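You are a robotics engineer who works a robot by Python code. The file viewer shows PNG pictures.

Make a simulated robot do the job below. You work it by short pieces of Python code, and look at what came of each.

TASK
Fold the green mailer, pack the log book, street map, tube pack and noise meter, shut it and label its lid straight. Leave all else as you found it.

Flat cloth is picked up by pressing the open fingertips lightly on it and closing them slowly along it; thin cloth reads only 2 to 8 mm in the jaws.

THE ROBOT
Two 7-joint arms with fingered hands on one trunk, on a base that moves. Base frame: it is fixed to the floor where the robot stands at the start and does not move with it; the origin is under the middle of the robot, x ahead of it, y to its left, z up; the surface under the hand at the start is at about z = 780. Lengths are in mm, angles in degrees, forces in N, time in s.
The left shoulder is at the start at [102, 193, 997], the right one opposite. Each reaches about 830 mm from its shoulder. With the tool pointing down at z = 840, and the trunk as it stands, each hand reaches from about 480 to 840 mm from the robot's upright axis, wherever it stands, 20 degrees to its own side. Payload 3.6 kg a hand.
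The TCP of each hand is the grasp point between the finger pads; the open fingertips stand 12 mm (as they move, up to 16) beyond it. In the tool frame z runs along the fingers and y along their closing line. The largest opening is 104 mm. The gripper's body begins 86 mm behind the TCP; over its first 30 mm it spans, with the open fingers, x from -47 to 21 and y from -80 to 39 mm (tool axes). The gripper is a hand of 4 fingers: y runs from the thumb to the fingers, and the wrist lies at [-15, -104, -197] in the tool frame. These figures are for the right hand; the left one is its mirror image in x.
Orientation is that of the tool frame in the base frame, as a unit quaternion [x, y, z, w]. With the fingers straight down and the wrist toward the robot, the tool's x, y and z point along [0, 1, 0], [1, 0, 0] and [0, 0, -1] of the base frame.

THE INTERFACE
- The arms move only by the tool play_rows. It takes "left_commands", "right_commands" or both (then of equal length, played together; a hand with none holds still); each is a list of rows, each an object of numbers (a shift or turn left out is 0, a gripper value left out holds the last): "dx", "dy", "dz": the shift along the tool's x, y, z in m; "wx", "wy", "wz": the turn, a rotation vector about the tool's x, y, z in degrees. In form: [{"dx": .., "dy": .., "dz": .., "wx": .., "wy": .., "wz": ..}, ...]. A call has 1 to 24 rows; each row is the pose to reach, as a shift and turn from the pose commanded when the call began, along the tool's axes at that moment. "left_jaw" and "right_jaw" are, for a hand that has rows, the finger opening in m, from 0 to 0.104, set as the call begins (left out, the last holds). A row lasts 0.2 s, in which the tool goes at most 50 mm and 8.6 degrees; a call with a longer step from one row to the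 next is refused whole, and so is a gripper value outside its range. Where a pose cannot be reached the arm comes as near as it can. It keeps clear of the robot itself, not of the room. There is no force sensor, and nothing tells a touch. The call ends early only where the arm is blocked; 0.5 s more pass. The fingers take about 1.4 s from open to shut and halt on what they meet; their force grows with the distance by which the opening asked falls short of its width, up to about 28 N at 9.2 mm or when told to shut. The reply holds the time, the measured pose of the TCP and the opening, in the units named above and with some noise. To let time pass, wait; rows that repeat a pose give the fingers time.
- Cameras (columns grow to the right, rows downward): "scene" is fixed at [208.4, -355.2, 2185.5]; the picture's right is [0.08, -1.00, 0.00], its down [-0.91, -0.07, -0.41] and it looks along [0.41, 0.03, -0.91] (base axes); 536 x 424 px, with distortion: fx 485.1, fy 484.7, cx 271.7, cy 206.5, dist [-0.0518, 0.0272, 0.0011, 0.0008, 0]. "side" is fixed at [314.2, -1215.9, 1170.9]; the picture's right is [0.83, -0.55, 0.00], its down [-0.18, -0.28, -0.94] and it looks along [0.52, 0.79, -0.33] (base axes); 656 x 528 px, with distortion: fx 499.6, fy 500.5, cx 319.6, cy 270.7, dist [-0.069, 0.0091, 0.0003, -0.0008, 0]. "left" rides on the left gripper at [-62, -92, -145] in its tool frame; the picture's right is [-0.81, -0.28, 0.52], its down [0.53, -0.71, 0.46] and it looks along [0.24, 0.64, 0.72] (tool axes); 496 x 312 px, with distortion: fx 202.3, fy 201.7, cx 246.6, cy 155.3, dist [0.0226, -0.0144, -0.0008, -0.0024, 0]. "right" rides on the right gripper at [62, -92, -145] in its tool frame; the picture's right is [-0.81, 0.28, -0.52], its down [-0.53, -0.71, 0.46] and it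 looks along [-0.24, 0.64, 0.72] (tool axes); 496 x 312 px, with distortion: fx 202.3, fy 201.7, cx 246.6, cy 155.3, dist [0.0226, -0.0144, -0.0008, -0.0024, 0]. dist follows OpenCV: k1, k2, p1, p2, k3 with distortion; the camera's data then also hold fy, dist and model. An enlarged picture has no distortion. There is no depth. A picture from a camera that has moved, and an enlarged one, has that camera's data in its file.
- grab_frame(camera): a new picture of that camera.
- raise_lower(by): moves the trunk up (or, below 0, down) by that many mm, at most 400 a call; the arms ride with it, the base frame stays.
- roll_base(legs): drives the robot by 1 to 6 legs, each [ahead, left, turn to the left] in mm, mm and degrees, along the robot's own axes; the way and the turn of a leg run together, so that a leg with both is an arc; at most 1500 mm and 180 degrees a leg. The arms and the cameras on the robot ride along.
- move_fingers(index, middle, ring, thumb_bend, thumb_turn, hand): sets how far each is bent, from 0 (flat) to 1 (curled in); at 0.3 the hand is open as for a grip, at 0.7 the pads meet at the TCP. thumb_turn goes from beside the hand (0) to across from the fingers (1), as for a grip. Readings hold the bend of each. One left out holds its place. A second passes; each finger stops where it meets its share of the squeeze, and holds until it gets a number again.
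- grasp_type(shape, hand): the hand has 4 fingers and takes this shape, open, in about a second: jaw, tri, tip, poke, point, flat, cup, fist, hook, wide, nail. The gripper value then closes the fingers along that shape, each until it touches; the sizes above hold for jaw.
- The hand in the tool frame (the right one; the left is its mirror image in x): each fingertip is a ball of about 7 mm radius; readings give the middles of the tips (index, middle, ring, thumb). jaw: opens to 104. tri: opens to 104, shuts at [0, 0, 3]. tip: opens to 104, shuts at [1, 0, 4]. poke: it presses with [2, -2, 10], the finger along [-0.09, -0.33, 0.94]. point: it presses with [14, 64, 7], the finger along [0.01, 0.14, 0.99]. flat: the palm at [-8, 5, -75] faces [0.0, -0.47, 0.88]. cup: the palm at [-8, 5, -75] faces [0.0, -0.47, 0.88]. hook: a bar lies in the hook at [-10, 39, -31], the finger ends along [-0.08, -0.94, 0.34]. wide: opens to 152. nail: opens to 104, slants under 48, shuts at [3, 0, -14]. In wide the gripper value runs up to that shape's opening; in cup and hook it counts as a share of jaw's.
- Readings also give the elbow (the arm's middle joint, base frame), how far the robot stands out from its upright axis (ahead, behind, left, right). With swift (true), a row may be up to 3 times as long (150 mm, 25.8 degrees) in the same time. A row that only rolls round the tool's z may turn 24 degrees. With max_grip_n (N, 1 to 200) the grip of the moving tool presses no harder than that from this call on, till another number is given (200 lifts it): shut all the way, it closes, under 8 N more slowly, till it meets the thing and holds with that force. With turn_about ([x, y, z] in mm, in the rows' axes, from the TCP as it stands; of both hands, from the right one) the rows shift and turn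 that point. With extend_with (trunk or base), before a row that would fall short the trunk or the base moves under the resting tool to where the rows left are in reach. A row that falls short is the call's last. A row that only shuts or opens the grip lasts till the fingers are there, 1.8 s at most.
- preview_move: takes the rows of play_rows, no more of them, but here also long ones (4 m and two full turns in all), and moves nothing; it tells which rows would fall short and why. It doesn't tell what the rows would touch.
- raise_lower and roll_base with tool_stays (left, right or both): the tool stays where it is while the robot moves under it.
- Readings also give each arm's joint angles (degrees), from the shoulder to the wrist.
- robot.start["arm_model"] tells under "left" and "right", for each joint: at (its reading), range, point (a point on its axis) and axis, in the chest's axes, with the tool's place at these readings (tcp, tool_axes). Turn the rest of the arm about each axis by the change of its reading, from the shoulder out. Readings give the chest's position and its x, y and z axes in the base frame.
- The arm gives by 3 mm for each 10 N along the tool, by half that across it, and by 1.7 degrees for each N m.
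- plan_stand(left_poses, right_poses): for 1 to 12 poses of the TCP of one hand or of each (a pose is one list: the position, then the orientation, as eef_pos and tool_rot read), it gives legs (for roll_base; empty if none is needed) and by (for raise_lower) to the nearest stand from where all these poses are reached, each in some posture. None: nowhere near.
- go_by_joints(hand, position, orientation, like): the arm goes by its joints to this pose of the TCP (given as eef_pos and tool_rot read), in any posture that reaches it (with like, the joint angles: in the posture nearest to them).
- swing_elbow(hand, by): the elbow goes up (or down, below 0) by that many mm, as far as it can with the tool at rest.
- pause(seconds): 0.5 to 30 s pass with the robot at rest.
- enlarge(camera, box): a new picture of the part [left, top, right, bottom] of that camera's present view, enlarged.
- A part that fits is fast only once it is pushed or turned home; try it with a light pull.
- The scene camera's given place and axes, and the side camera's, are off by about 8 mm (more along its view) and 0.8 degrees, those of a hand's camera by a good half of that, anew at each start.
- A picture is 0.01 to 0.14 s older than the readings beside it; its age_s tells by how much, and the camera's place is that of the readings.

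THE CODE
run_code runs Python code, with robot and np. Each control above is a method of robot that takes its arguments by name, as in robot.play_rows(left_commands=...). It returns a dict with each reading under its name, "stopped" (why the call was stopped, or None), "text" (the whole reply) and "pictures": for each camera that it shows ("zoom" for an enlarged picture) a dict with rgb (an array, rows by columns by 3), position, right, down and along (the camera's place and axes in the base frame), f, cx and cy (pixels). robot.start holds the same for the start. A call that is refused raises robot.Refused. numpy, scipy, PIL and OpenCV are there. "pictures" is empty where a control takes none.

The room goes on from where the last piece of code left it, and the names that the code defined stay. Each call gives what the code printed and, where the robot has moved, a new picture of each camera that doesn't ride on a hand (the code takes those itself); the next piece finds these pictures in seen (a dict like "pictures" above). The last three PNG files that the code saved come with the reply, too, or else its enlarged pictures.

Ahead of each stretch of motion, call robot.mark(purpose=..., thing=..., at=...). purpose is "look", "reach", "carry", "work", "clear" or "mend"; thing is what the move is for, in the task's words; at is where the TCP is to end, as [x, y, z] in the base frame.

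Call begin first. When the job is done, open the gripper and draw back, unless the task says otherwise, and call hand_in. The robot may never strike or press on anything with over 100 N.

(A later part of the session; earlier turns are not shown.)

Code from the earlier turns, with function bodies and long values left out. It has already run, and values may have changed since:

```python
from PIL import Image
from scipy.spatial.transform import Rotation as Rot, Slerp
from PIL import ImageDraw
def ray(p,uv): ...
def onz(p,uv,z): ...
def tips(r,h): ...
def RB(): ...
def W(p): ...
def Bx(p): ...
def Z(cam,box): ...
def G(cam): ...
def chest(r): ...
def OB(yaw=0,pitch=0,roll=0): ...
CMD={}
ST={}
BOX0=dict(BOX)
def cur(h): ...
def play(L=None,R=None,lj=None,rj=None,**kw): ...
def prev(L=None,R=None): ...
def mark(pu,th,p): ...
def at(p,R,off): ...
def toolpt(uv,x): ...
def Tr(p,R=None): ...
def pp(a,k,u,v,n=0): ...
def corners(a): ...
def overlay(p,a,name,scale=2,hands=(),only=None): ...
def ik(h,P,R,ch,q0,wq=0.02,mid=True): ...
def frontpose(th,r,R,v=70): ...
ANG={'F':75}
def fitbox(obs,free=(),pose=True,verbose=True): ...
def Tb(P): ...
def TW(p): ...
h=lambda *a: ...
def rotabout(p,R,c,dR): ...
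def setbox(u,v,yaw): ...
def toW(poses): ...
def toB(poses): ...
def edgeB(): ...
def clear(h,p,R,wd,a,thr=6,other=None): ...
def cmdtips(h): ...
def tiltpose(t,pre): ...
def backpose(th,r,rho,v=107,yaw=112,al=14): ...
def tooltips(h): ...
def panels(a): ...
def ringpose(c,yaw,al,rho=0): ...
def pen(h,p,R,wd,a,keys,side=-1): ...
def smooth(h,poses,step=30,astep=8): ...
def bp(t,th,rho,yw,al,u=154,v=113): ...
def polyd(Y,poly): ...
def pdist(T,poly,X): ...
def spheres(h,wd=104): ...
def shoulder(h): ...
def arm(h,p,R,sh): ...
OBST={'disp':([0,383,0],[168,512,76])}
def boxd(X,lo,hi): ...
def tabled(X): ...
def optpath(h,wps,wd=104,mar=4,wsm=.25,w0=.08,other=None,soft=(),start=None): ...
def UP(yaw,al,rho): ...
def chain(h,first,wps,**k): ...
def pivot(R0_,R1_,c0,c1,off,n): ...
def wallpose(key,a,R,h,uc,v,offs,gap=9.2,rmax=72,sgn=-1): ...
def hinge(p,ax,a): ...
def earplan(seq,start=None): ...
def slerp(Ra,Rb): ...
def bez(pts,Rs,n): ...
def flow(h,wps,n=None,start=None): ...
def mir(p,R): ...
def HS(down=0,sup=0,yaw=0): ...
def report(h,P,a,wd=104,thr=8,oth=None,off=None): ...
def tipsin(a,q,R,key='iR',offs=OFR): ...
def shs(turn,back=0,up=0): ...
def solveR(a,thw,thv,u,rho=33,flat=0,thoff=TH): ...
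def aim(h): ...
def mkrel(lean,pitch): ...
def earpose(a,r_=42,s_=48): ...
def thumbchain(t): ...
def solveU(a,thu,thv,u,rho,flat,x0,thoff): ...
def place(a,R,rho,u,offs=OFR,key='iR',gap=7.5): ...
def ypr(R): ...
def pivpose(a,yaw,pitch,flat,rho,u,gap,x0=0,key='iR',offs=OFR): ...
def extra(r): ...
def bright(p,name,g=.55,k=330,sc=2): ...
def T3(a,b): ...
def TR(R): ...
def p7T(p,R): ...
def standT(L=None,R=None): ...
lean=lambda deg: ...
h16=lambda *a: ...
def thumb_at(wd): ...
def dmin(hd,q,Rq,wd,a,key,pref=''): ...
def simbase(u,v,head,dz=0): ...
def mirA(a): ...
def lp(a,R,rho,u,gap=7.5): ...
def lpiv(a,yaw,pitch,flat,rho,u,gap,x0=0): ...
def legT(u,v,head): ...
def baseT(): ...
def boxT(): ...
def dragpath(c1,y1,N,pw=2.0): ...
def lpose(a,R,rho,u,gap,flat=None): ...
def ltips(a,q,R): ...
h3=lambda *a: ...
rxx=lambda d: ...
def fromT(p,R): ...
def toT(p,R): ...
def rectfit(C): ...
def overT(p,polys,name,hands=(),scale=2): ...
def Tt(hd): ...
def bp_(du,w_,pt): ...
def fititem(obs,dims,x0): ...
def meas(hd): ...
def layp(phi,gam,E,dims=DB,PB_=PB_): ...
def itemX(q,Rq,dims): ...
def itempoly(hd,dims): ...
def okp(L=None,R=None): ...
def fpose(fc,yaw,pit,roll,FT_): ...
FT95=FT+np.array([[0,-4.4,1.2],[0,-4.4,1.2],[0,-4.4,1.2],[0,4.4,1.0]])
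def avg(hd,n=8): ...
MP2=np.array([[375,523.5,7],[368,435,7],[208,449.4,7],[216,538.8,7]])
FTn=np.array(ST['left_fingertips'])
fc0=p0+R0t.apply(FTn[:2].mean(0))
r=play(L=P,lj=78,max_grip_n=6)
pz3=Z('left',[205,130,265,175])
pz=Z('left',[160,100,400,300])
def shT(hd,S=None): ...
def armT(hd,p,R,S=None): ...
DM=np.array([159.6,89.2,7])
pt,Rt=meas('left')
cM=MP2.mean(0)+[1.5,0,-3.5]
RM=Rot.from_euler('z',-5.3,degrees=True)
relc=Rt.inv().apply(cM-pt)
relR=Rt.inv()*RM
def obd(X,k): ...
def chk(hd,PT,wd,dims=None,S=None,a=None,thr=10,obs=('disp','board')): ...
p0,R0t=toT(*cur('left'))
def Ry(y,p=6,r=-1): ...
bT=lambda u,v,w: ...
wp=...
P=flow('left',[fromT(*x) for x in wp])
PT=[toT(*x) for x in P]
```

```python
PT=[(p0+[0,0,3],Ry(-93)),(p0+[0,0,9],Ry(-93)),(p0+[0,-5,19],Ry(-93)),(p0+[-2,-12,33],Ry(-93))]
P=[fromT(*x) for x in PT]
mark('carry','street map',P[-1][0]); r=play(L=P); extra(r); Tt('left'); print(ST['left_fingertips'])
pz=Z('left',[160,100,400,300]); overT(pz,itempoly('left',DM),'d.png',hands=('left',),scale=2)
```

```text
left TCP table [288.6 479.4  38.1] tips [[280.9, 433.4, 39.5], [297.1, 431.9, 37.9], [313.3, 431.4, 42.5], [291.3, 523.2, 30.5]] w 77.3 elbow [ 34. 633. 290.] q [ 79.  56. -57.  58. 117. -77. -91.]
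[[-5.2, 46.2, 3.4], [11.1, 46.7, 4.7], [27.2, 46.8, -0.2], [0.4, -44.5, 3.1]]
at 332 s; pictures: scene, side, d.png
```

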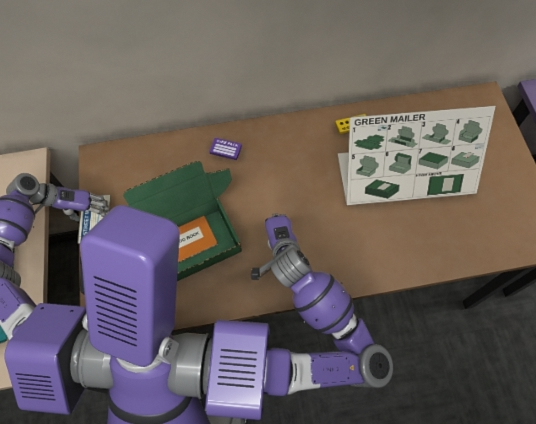

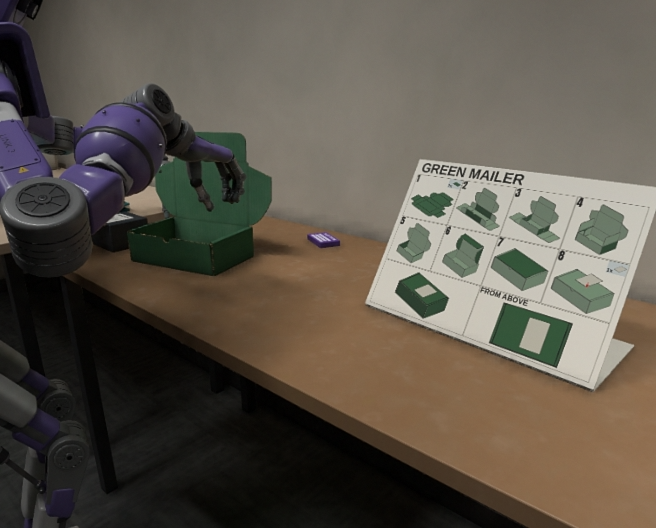

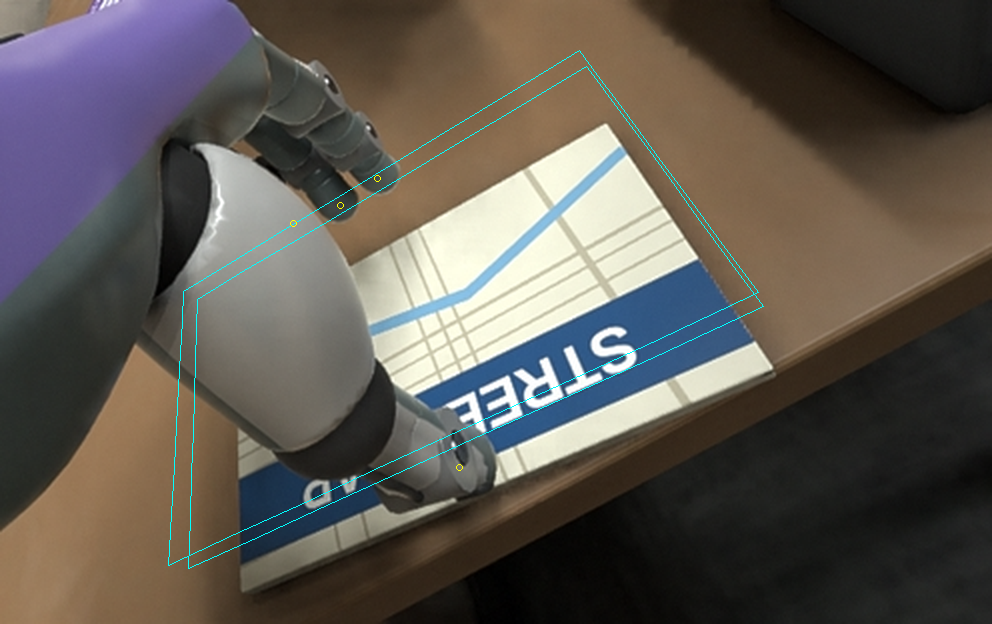

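```python
C1=Tb(onz(pz,np.array([h(606,123),h(775,372),h(240,589)]),787)); print(C1.round(1))
print(robot.start['arm_model']['left'])
za=Z('scene',[0,120,130,300]); overT(za,[np.array([[0,625,0],[580,625,0]]),np.array([[0,527,0],[580,527,0]])],'a.png',scale=2)
zb=Z('side',[60,170,200,260]); overT(zb,[np.array([[0,625,0],[580,625,0]]),np.array([[0,527,0],[580,527,0]])],'b.png',scale=2)
```

```text
[[210.2 439.4   7. ]
 [219.2 530.1   7. ]
 [379.2 512.6   7. ]]
{'at': [103.56, 44.78, -32.58, 126.38, 59.34, -115.17, 53.29], 'range': [[-66.0, 170.0], [-23.0, 147.0], [-147.0, 147.0], [2.0, 144.0], [-164.0, 164.0], [-115.0, 115.0], [-172.0, 172.0]], 'point': [[20.0, 124.6, 0.0], [20.0, 192.6, 0.0], [84.6, 258.5, 15.6], [240.3, 401.2, 78.4], [234.4, 344.3, 156.3], [181.2, 202.2, 280.1], [234.4, 202.2, 266.0]], 'axis': [[0.0, -1.0, 0.0], [-0.2345, 0.0, 0.9721], [-0.69, -0.7044, -0.1665], [0.7033, -0.5981, -0.3843], [0.2715, 0.7256, -0.6323], [-0.2065, -0.5978, -0.7746], [-0.9663, -0.0001, 0.2576]], 'slides': [False, False, False, False, False, False, False], 'tcp': [385.1, 187.2, 189.3], 'tool_axes': [[-0.0001, 1.0, 0.0], [0.7872, 0.0001, 0.6167], [0.6167, 0.0001, -0.7872]]}
at 332 s; pictures: a.png, b.png
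```

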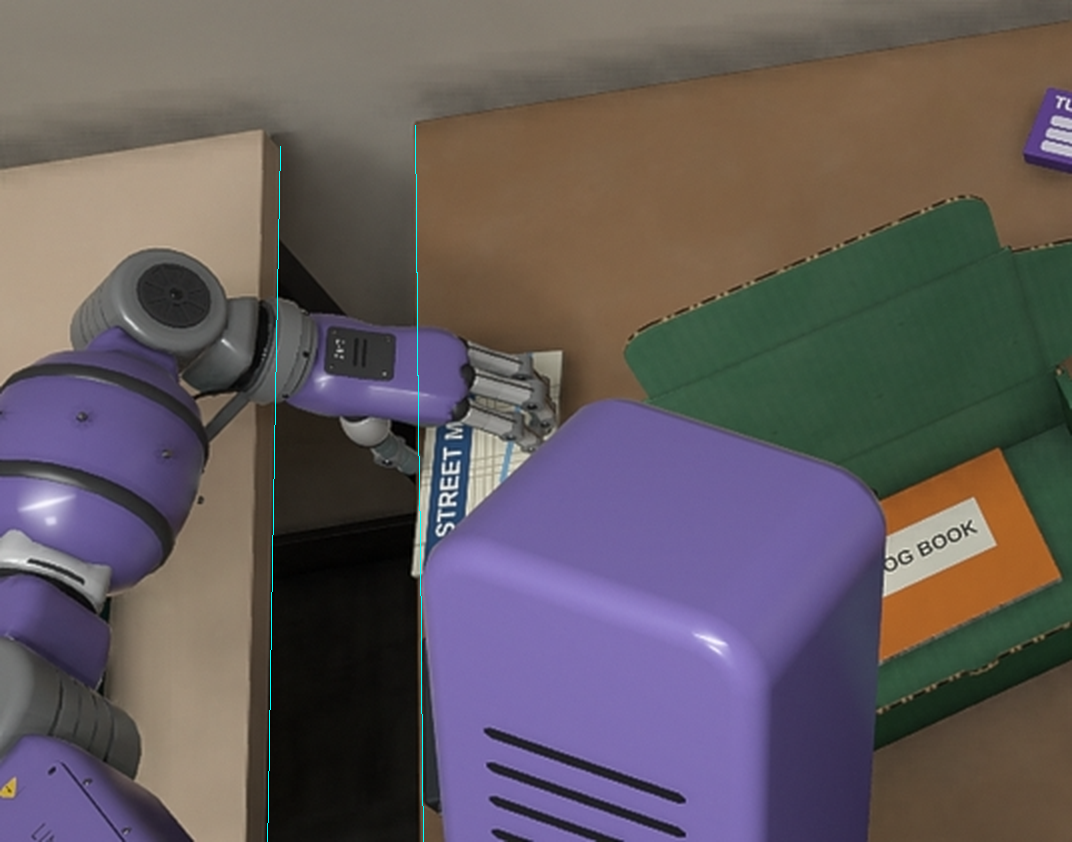

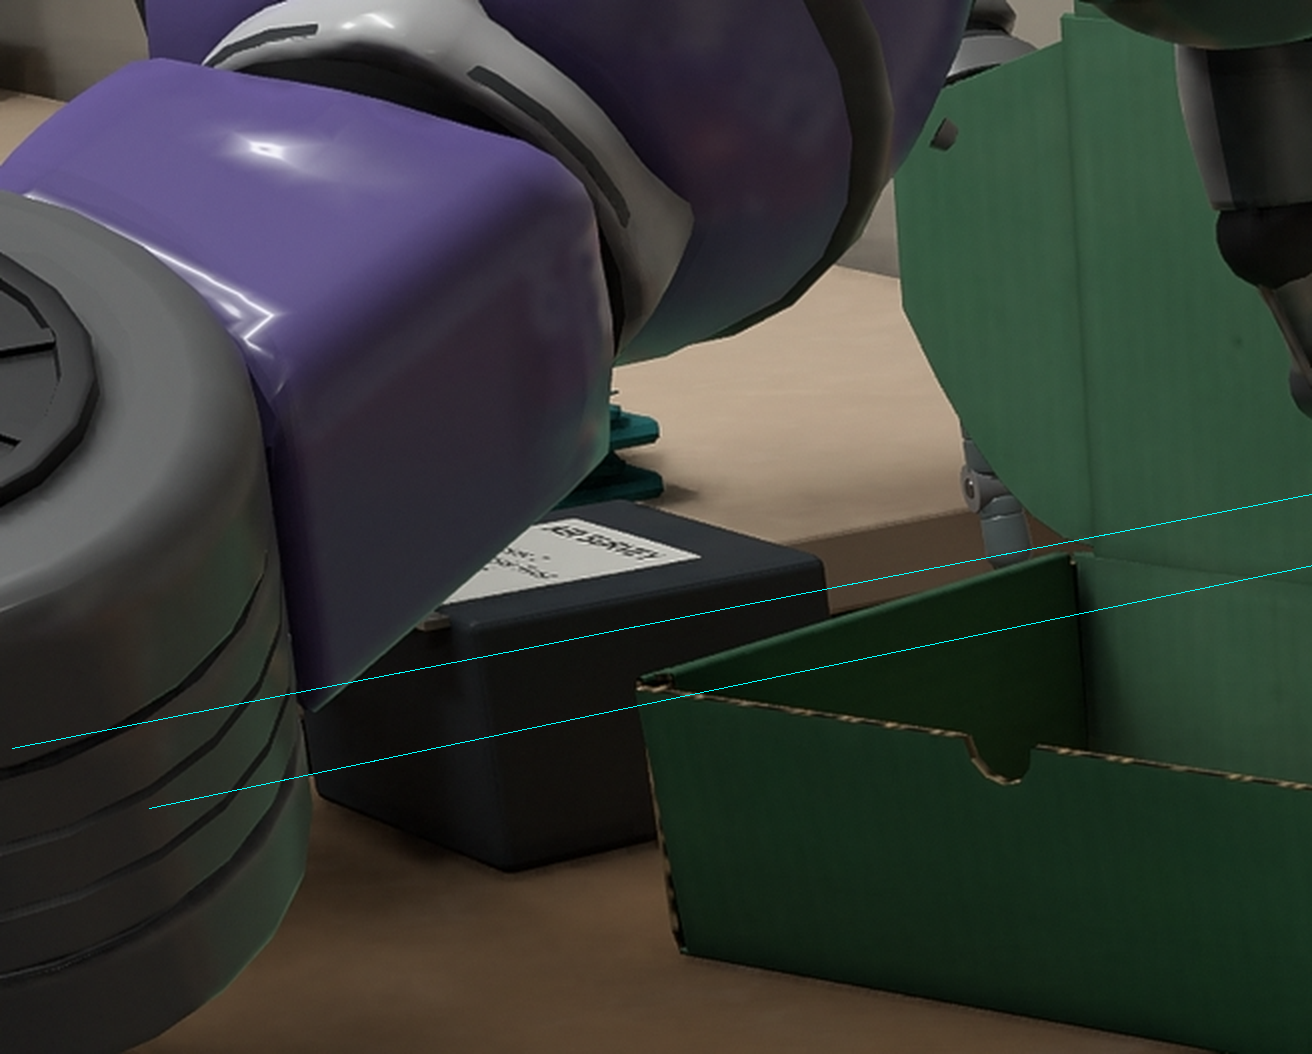

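```python
def plane(p,a,b):
    r_=ray(p,np.array([a,b])); n=np.cross(r_[0],r_[1]); n/=np.linalg.norm(n); return n,n@p['position']
n1,d1=plane(za,h(262,130),h(248,840)); n2,d2=plane(zb,h(800,541),h(965,510))
for u in (200,300,400):
    e=TR(Rot.identity()).apply([1,0,0]); X=np.linalg.solve(np.array([n1,n2,e]),[d1,d2,e@TW([u,0,0])]); print(Tb(X).round(1))
print(Tb(onz(zb,np.array([h(660,497)]),803)))
```

```text
[200.  629.7  17.7]
[300.  630.   17.7]
[400.  630.2  17.8]
[[265.  710.3  23. ]]
at 332 s; pictures: none, as the robot has not moved
```

```python
OBST['tab2']=([-175,630,-15],[580,1400,18]); OBST['teal']=([-100,690,18],[275,900,75]); OBST['tab1']=([-98,-1000,-30],[582,527,0])
import matplotlib; matplotlib.use('Agg')
```

```text
Traceback (most recent call last):
  File "code212", line 2, in <module>
    import matplotlib; matplotlib.use('Agg')
    ^^^^^^^^^^^^^^^^^
ModuleNotFoundError: No module named 'matplotlib'
at 332 s; pictures: none, as the robot has not moved
```

```python
OBST['tab2']=([-175,630,-15],[580,1400,18]); OBST['teal']=([-100,690,18],[275,900,75]); OBST['tab1']=([-98,-1000,-30],[582,527,0])
def section(items,name,rects=(),ax=(1,2),lim=(430,720,-70,150),sc=3.2,hd='left',lines=()):
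    Wd=int((lim[1]-lim[0])*sc); Hh=int((lim[3]-lim[2])*sc); n=len(items); cols=2 if n>1 else 1; im=Image.new('RGB',(Wd*cols,Hh*((n+cols-1)//cols)),'white'); d=ImageDraw.Draw(im)
    for k,(p,R,wd) in enumerate(items):
        ox,oy=(k%cols)*Wd,(k//cols)*Hh; f=lambda a,b:(ox+(min(max(a,lim[0]),lim[1])-lim[0])*sc,oy+(lim[3]-min(max(b,lim[2]),lim[3]))*sc)
        for a0,a1,b0,b1,c in rects: d.rectangle([f(a0,b1),f(a1,b0)],fill=c)
        s,nm=spheres(hd,wd); X=p+R.apply(s[:,:3])
        for x,r_,n_ in zip(X,s[:,3],nm):
            if lim[0]<x[ax[0]]<lim[1] and lim[2]<x[ax[1]]<lim[3]:
                c=f(x[ax[0]],x[ax[1]]); d.ellipse([c[0]-r_*sc,c[1]-r_*sc,c[0]+r_*sc,c[1]+r_*sc],outline='red' if n_.startswith('th') else 'blue')
        if lines: d.line([f(x[ax[0]],x[ax[1]]) for x in lines[k]],fill='green',width=int(7*sc))
        d.rectangle([ox,oy,ox+Wd-1,oy+Hh-1],outline='black')
    im.save(name)
rc=[(430,527,-28,0,'tan'),(630,720,-15,18,'tan'),(463,552,0,7,'lightgreen')]
it=[(np.array([295,540,25.]),OB(90,-35),45),(np.array([295,540,2.]),OB(90,-40),45),(np.array([295,529,2.]),OB(90,-48),40),(np.array([295,527,3.]),OB(90,-50),14)]
section(it,'a.png',rc,sc=2.4)
for p,R,wd in it:
    sp,nm=spheres('left',wd); X=p+R.apply(sp[:,:3]); print({k:round((obd(X,k)-sp[:,3]).min(),1) for k in('tab1','tab2','teal')},[np.round(x) for x in armT('left',p,R)])
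```

```text
{'tab1': np.float64(25.3), 'tab2': np.float64(27.1), 'teal': np.float64(70.6)} [array([280., 568., 246.]), array([ -4., 618., 216.]), np.float64(507.0), np.float64(96.0), array([177., 586., 235.])]
{'tab1': np.float64(9.0), 'tab2': np.float64(16.0), 'teal': np.float64(64.6)} [array([280., 587., 220.]), array([ -8., 619., 212.]), np.float64(521.0), np.float64(91.0), array([176., 599., 217.])]
{'tab1': np.float64(7.0), 'tab2': np.float64(18.4), 'teal': np.float64(68.6)} [array([280., 606., 211.]), array([-10., 621., 213.]), np.float64(529.0), np.float64(89.0), array([175., 611., 212.])]
{'tab1': np.float64(-2.8), 'tab2': np.float64(20.5), 'teal': np.float64(69.0)} [array([280., 611., 209.]), array([-10., 622., 214.]), np.float64(532.0), np.float64(89.0), array([175., 615., 211.])]
at 332 s; pictures: a.png
```

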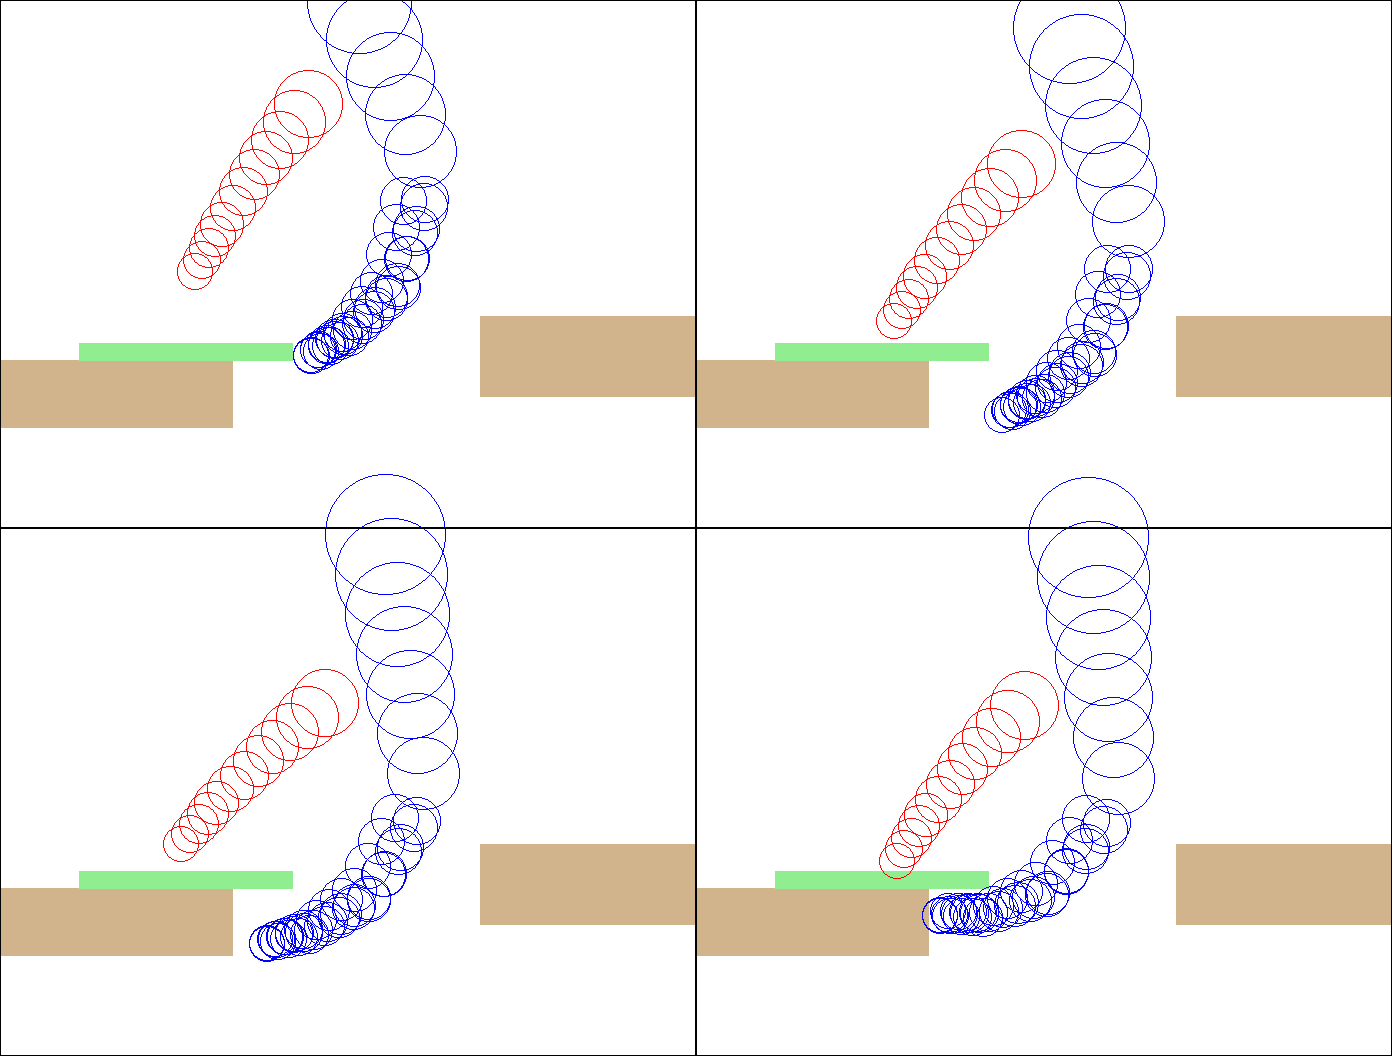

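```python
FTn=np.array([[-5.7,46.2,4.2],[11.1,46.5,5.0],[27.2,46.6,0.6],[0.2,-44.8,3.1]])
seq=[(424,30,-2),(420,18,-10),(420,9.2,-14),(427,8.3,-14),(437,8.3,-14),(447,8.3,-14),(455,8.3,-14),(459.5,8.3,-14)]
PT=[fpose([296.5,v,z],-91,pit,2,FTn) for v,z,pit in seq]
for p,R in PT: print(p.round(1),(p+R.apply(FTn)).round(1).tolist())
chk('left',PT,78,obs=('disp','tab2','teal'),thr=1)
P=smooth('left',[fromT(*x) for x in PT],astep=8.4)
if okp(L=P):
    mark('mend','street map',P[-1][0]); r=play(L=P); extra(r); Tt('left')
    MP3=np.array([[375,555,7],[375,466,7],[215,466,7],[215,555,7]])
    pz=G('left'); overT(pz,[MP3,np.array([[150,527,0],[450,527,0]])],'c.png',hands=('left',),scale=2)
    pz2=Z('scene',[50,170,130,260]); overT(pz2,[MP3,np.array([[150,527,0],[450,527,0]])],'e.png',hands=('left',),scale=2)
```

```text
[294.4 470.2  36.1] [[288.1, 424.3, 30.1], [304.9, 423.7, 29.9], [320.8, 423.2, 34.8], [295.5, 515.1, 34.6]]
[294.4 464.9  30.5] [[288.1, 420.3, 18.1], [304.9, 419.7, 17.9], [320.8, 418.5, 22.7], [295.5, 509.6, 35.2]]
[294.4 463.9  24.8] [[288.1, 420.3, 9.3], [304.9, 419.7, 9.1], [320.8, 418.2, 13.8], [295.5, 508.1, 32.6]]
[294.4 470.9  23.9] [[288.1, 427.3, 8.4], [304.9, 426.7, 8.2], [320.8, 425.2, 12.9], [295.5, 515.1, 31.7]]
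[294.4 480.9  23.9] [[288.1, 437.3, 8.4], [304.9, 436.7, 8.2], [320.8, 435.2, 12.9], [295.5, 525.1, 31.7]]
[294.4 490.9  23.9] [[288.1, 447.3, 8.4], [304.9, 446.7, 8.2], [320.8, 445.2, 12.9], [295.5, 535.1, 31.7]]
[294.4 498.9  23.9] [[288.1, 455.3, 8.4], [304.9, 454.7, 8.2], [320.8, 453.2, 12.9], [295.5, 543.1, 31.7]]
[294.4 503.4  23.9] [[288.1, 459.8, 8.4], [304.9, 459.2, 8.2], [320.8, 457.7, 12.9], [295.5, 547.6, 31.7]]
0 [294. 470.  36.] D532 q6 87 el [ 17. 604. 224.] 
1 [294. 465.  30.] D522 q6 87 el [ 21. 595. 221.] 
2 [294. 464.  25.] D519 q6 87 el [ 24. 590. 219.] table/ix0:-0
3 [294. 471.  24.] D521 q6 87 el [ 22. 592. 220.] table/ix0:-1
4 [294. 481.  24.] D523 q6 88 el [ 21. 596. 221.] table/ix0:-1
5 [294. 491.  24.] D525 q6 88 el [ 19. 599. 222.] table/ix0:-1
6 [294. 499.  24.] D526 q6 88 el [ 18. 601. 223.] table/ix0:-1
7 [294. 503.  24.] D527 q6 88 el [ 18. 602. 223.] table/ix0:-1
['every row is in reach']
left TCP table [294.7 501.2  22.5] tips [[288.8, 457.3, 7.9], [305.1, 456.7, 7.1], [321.1, 456.0, 11.7], [295.5, 548.1, 31.0]] w 78.0 elbow [ 34. 636. 299.] q [ 82.  58. -64.  69.  97. -71. -75.]
at 335 s; pictures: scene, side, c.png, e.png
```

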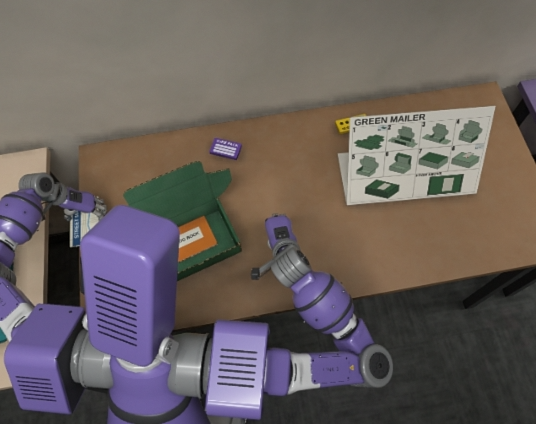

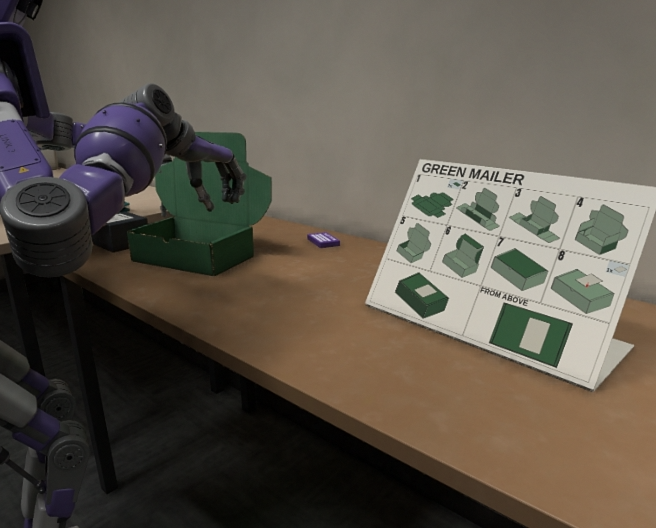

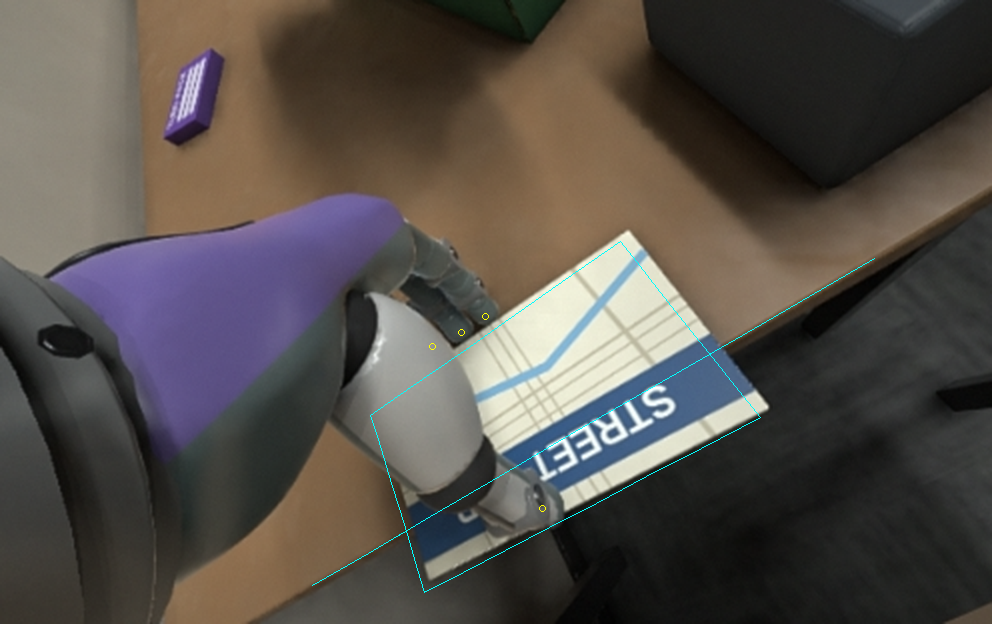

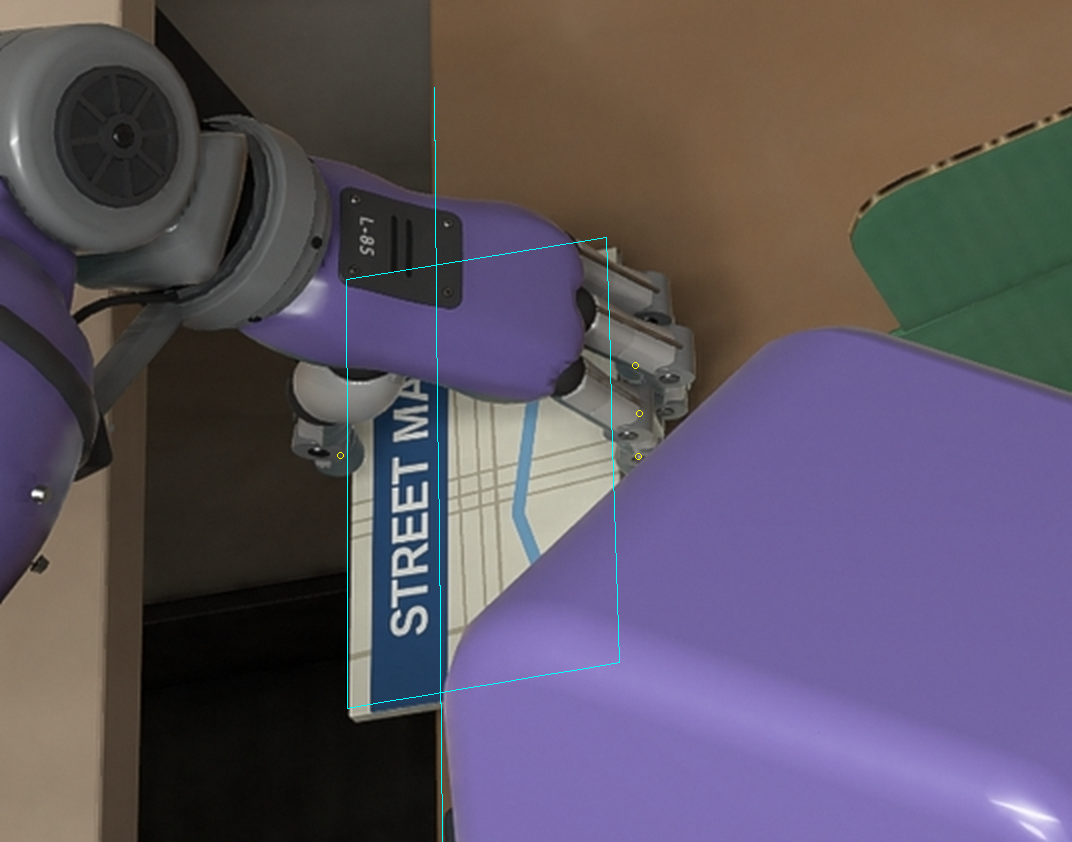

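```python
C1=Tb(onz(pz,np.array([h(628,231),h(768,407),h(427,579)]),787)); print(C1.round(1)); print(Tb(onz(pz2,np.array([h(349,715),h(617,247)]),787)))
AXW=np.array([0,.601,.799]); AXW/=np.linalg.norm(AXW)
def spin(pA,RA,pB,RB_,th,n,lift=0,pfun=None):
    "turn about the wrist axis by th degrees while blending to the end pose"
    Rend=RA*Rot.from_rotvec(np.radians(th)*AXW); res=(RB_*Rend.inv()).as_rotvec(); o=[]
    for t in np.linspace(0,1,n+1)[1:]:
        R=Rot.from_rotvec(res*t)*RA*Rot.from_rotvec(np.radians(th*t)*AXW)
        o.append(((pfun(t) if pfun else pA+(pB-pA)*t+[0,0,lift*np.sin(np.pi*t)]),R))
    print('residual',np.degrees(np.linalg.norm(res)).round(1)); return o
p0,R0t=toT(*cur('left'))
pA=p0+[0,-3,14]; pB=np.array([293,548,42.]); RBt=OB(90,-40,0)
from scipy.interpolate import PchipInterpolator
pf=PchipInterpolator([0,.15,.5,.85,1],np.array([pA,pA+[-2,3,20],[275,520,58],[288,545,54],pB]))
PT=[(pA,R0t)]+spin(pA,R0t,pB,RBt,-181,22,pfun=pf)
PT+=[(np.array([293,548,24.]),OB(90,-41,0)),(np.array([293,547,11.]),OB(90,-42,0)),(np.array([293,540,5.]),OB(90,-47,0)),(np.array([293,533.5,5.]),OB(90,-51,0))]
chk('left',PT,45,obs=('disp','tab2','teal','tab1'),thr=1)
MO=([211,464,0],[371,553.5,7]); OBST['map']=MO
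sp,nm=spheres('left',45); print([round((obd(p+R.apply(sp[:,:3]),'map')-sp[:,3]).min(),1) for p,R in PT])
print([round(np.degrees((PT[i+1][1]*PT[i][1].inv()).magnitude()),1) for i in range(len(PT)-1)])
P=[fromT(*x) for x in PT]; okp(L=P)
```

```text
[[209.7 464.1   7. ]
 [210.8 553.1   7. ]
 [371.6 550.4   7. ]]
[[212.5 554.6   7. ]
 [370.5 462.6   7. ]]
residual 20.0
0 [294. 500.  38.] D523 q6 90 el [ 19. 604. 227.]  hand-tab1:16
1 [294. 501.  46.] D525 q6 91 el [ 24. 602. 231.]  hand-tab1:23
2 [293. 502.  53.] D527 q6 92 el [ 29. 601. 235.] 
3 [293. 503.  58.] D530 q6 92 el [ 32. 599. 238.] 
4 [291. 504.  58.] D533 q6 92 el [ 34. 598. 240.] 
5 [289. 506.  58.] D535 q6 93 el [ 34. 598. 241.] 
6 [286. 508.  58.] D535 q6 93 el [ 33. 600. 241.] 
7 [283. 510.  58.] D535 q6 93 el [ 31. 601. 240.] 
8 [280. 512.  58.] D534 q6 93 el [ 29. 604. 239.] 
9 [278. 515.  58.] D533 q6 94 el [ 26. 606. 238.] 
10 [276. 517.  58.] D532 q6 94 el [ 24. 609. 238.] 
11 [275. 520.  58.] D531 q6 94 el [ 21. 611. 237.] 
12 [275. 523.  58.] D531 q6 95 el [ 19. 613. 237.]  hand-tab1:25
13 [277. 527.  58.] D530 q6 95 el [ 17. 615. 236.] 
14 [278. 530.  57.] D530 q6 95 el [ 15. 617. 236.] 
15 [280. 534.  57.] D529 q6 95 el [ 13. 619. 236.] 
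16 [283. 538.  56.] D528 q6 96 el [ 11. 621. 235.] 
17 [285. 541.  56.] D527 q6 96 el [  8. 623. 234.] 
18 [287. 544.  55.] D524 q6 96 el [  5. 624. 233.] 
19 [288. 545.  54.] D520 q6 97 el [  2. 626. 231.] 
20 [290. 547.  51.] D517 q6 97 el [ -1. 627. 228.] 
21 [292. 548.  47.] D513 q6 97 el [ -5. 627. 225.] 
22 [293. 548.  42.] D509 q6 97 el [ -8. 627. 222.] 
23 [293. 548.  24.] D516 q6 94 el [-10. 626. 218.] table/ix0:-7 hand-tab2:17
24 [293. 547.  11.] D521 q6 92 el [-11. 624. 215.] table/ix1:-8 hand-tab2:12 hand-tab1:19
25 [293. 540.   5.] D529 q6 90 el [-12. 624. 215.] table/md2:-9 hand-tab2:10 hand-tab1:15
26 [293. 534.   5.] D533 q6 89 el [-12. 625. 215.] table/ix2:-9 hand-tab2:12 hand-tab1:12
[np.float64(8.8), np.float64(16.4), np.float64(22.7), np.float64(25.7), np.float64(24.8), np.float64(23.6), np.float64(21.9), np.float64(20.5), np.float64(19.2), np.float64(18.2), np.float64(17.4), np.float64(16.9), np.float64(16.5), np.float64(16.2), np.float64(16.4), np.float64(15.8), np.float64(15.2), np.float64(15.4), np.float64(15.4), np.float64(14.6), np.float64(12.8), np.float64(10.5), np.float64(8.5), np.float64(4.3), np.float64(10.2), np.float64(8.3), np.float64(10.0)]
[np.float64(8.3), np.float64(8.3), np.float64(8.3), np.float64(8.3), np.float64(8.3), np.float64(8.3), np.float64(8.3), np.float64(8.3), np.float64(8.3), np.float64(8.3), np.float64(8.3), np.float64(8.3), np.float64(8.3), np.float64(8.3), np.float64(8.3), np.float64(8.3), np.float64(8.3), np.float64(8.3), np.float64(8.3), np.float64(8.3), np.float64(8.3), np.float64(8.3), np.float64(1.0), np.float64(1.0), np.float64(5.0), np.float64(4.0)]
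['left hand would fall short: row 21, 22, 23, 24 (row 21: joint 7 at its end (1 is at the shoulder); short by 5.0 mm and 80.0 degrees; another posture of the arm reaches the last pose; with extend_with the robot looks for a place from which the rows are in reach)']
at 335 s; pictures: scene, side
```

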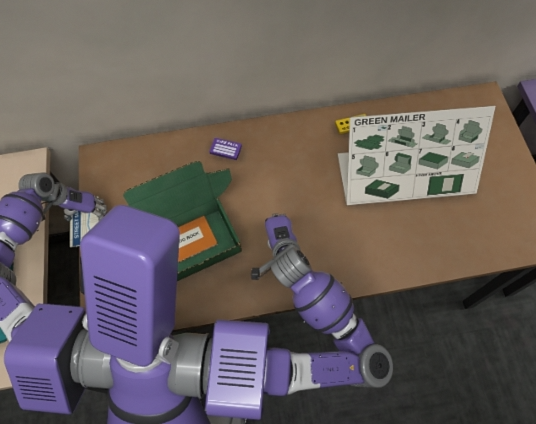

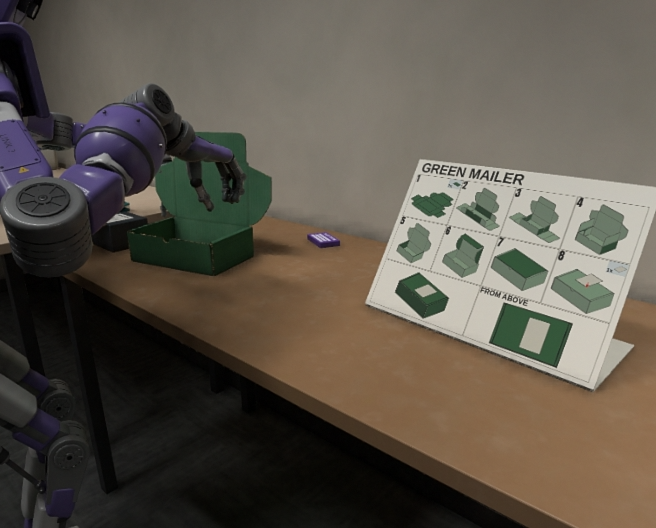

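```python
def rows(h,poses):
    p0,R0_=CMD[h]; o=[]; wl=np.zeros(3)
    for p,R in poses:
        d=R0_.inv().apply(W(p)-p0)/1000; w=np.degrees((R0_.inv()*RB()*R).as_rotvec()); n=np.linalg.norm(w)
        if n>90:
            w2=w*(n-360)/n
            if np.linalg.norm(w2-wl)<np.linalg.norm(w-wl): w=w2
        wl=w
        o.append(dict(dx=float(d[0]),dy=float(d[1]),dz=float(d[2]),wx=float(w[0]),wy=float(w[1]),wz=float(w[2])))
    return o
okp(L=P)
```

```text
['every row is in reach']
at 335 s; pictures: scene, side
```

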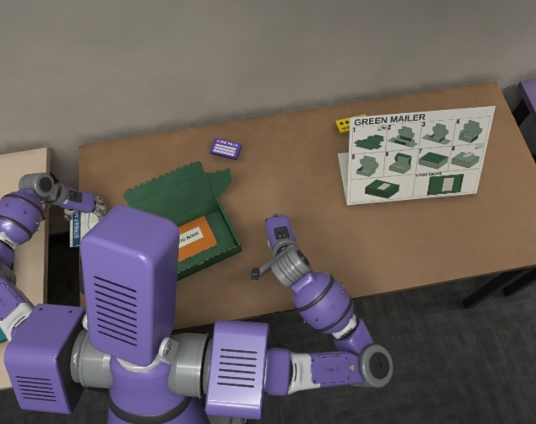

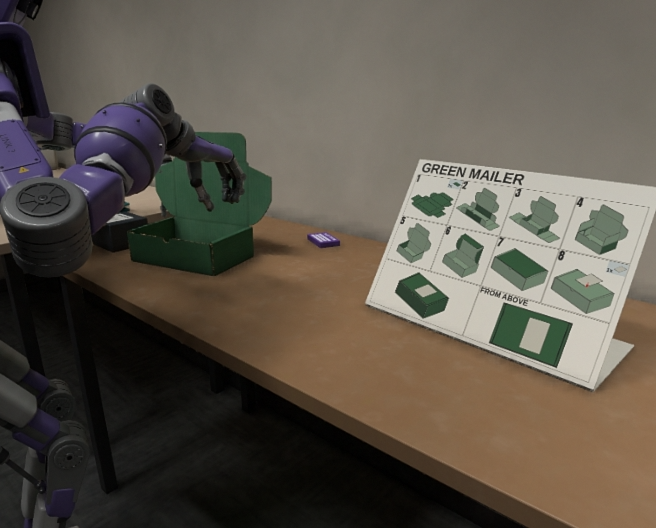

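```python
mark('mend','street map',P[22][0])
r=play(L=P[:8]); extra(r)
if not r['stopped']:
    r=play(L=P[8:23],lj=45,max_grip_n=200); extra(r)
Tt('left'); print(PT[22][0],ST['left_fingertips'])
MP3=np.array([[371.6,551.5,7],[370.5,462.3,7],[210.5,464.3,7],[211.3,553.6,7]])
EDG=[np.array([[150,527,0],[450,527,0]]),np.array([[150,630,18],[450,630,18]])]
pz=G('left'); overT(pz,[MP3]+EDG,'c.png',hands=('left',),scale=2)
pz2=Z('scene',[40,170,120,260]); overT(pz2,[MP3]+EDG,'e.png',hands=('left',),scale=2)
```

```text
left TCP table [294.  546.5  41.3] tips [[300.1, 566.0, 19.5], [281.9, 567.4, 19.2], [266.7, 569.3, 21.8], [293.6, 522.4, 57.4]] w 44.7 elbow [  9. 671. 329.] q [ 87.  68. -72.  76.  85. -76. 112.]
[293. 548.  42.] [[-6.2, 29.0, 4.1], [12.0, 30.3, 3.4], [27.2, 30.1, 0.2], [0.4, -28.8, 3.2]]
at 340 s; pictures: scene, side, c.png, e.png
```

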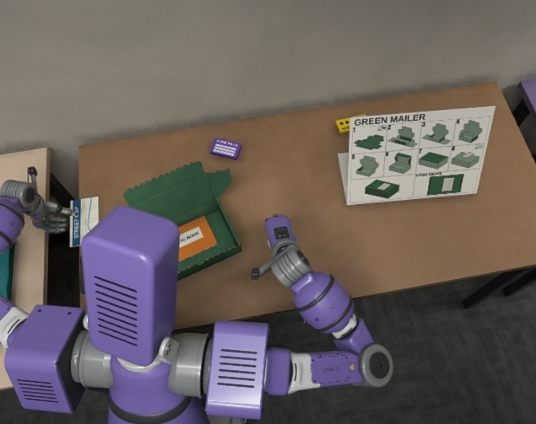

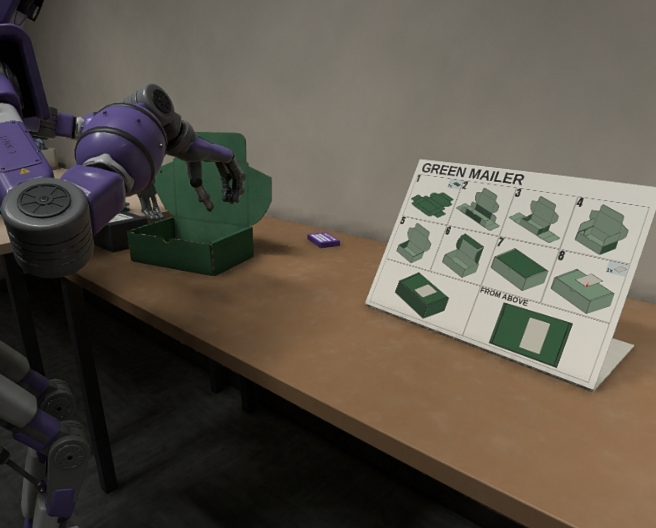

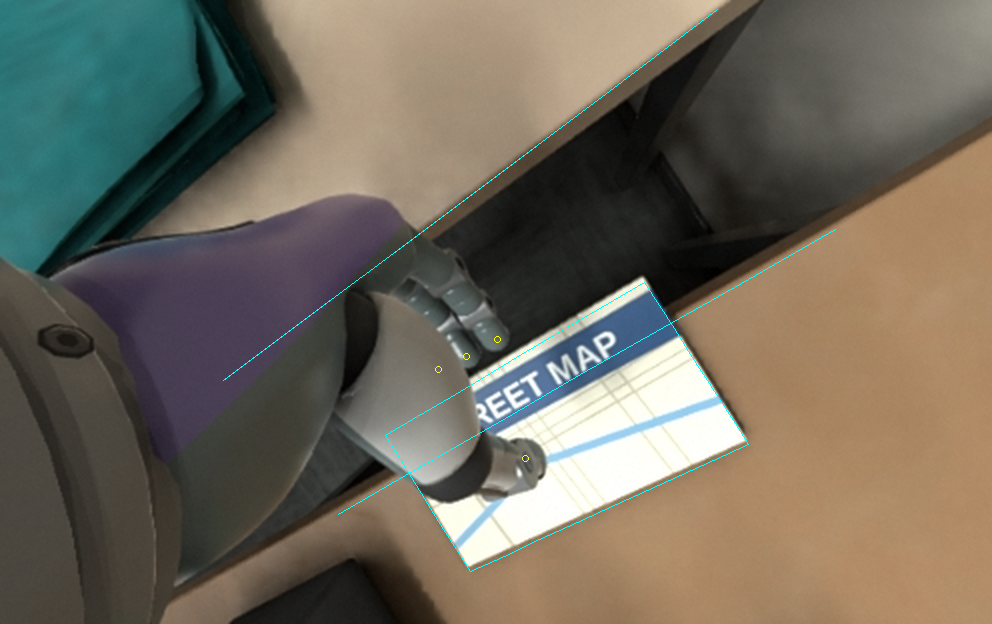

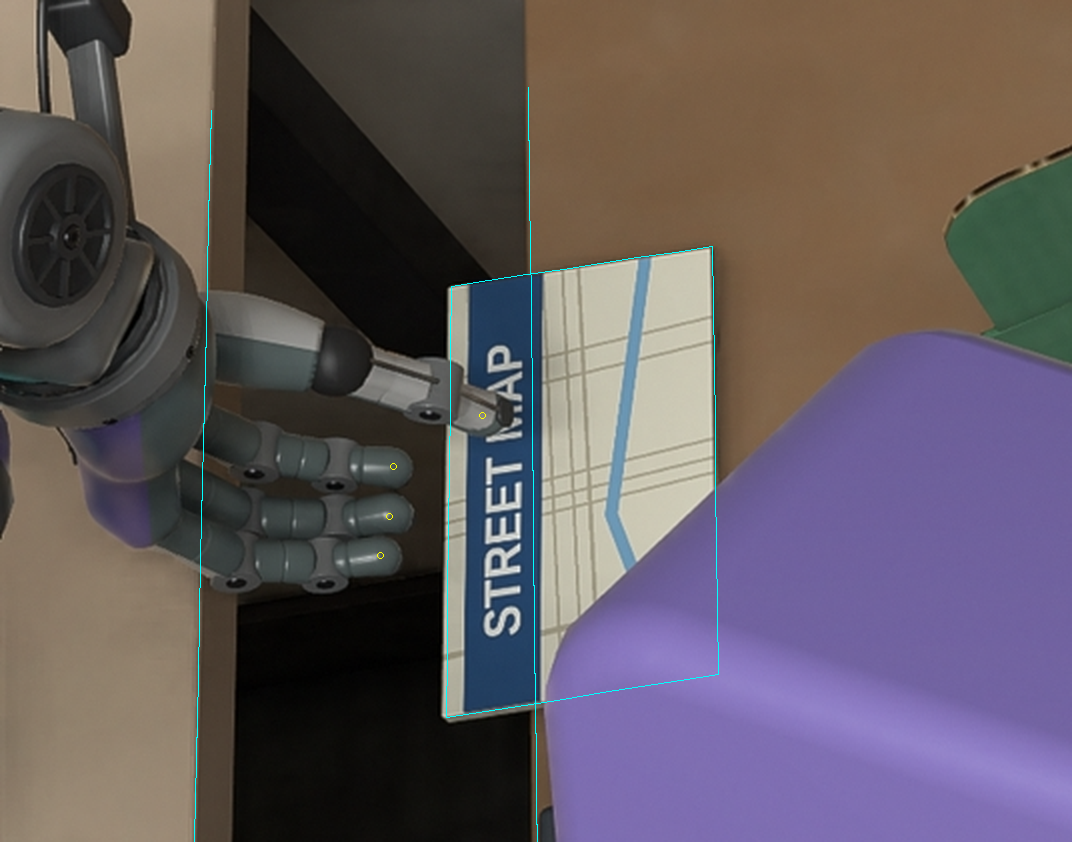

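```python
PT=[(np.array([293,549,26.]),OB(90,-41,0)),(np.array([293,548.5,12.]),OB(90,-42,0)),(np.array([293,541,6.]),OB(90,-47,0)),(np.array([293,534.5,7.]),OB(90,-51,0))]
P=[fromT(*x) for x in PT]
mark('reach','street map',P[-1][0]); r=play(L=P); extra(r); Tt('left')
pz=Z('left',[160,100,400,300]); overT(pz,[MP3]+EDG,'c.png',hands=('left',),scale=2)
T=Tb(tips(ST,'left'))
if not r['stopped'] and T[:3,2].max()<-10 and T[:2,1].max()<553:
    r=play(L=P[-1:],lj=0,max_grip_n=6); extra(r); Tt('left'); print(ST['left_fingertips'])
    pz=Z('left',[160,100,400,300]); overT(pz,[MP3]+EDG,'d.png',hands=('left',),scale=2)
    pz2=Z('scene',[40,170,120,260]); overT(pz2,[MP3]+EDG,'e.png',hands=('left',),scale=2)
```

```text
left TCP table [293.2 533.2   7.3] tips [[299.3, 548.2, -17.9], [281.1, 549.5, -18.4], [265.9, 551.9, -16.2], [292.9, 512.7, 27.8]] w 44.7 elbow [ 12. 665. 308.] q [ 82.  66. -72.  67.  97. -68. 100.]
left TCP table [293.3 533.8   7. ] tips [[299.1, 537.5, -4.6], [282.4, 536.0, -3.3], [265.5, 541.0, -1.8], [293.4, 521.1, 15.8]] w 6.5 elbow [ 12. 665. 308.] q [ 82.  66. -72.  67.  97. -68. 100.]
[[-5.9, 11.3, 4.4], [10.8, 9.4, 4.8], [27.7, 11.4, 0.0], [-0.1, -14.8, 4.4]]
at 343 s; pictures: scene, side, c.png, d.png, e.png
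```

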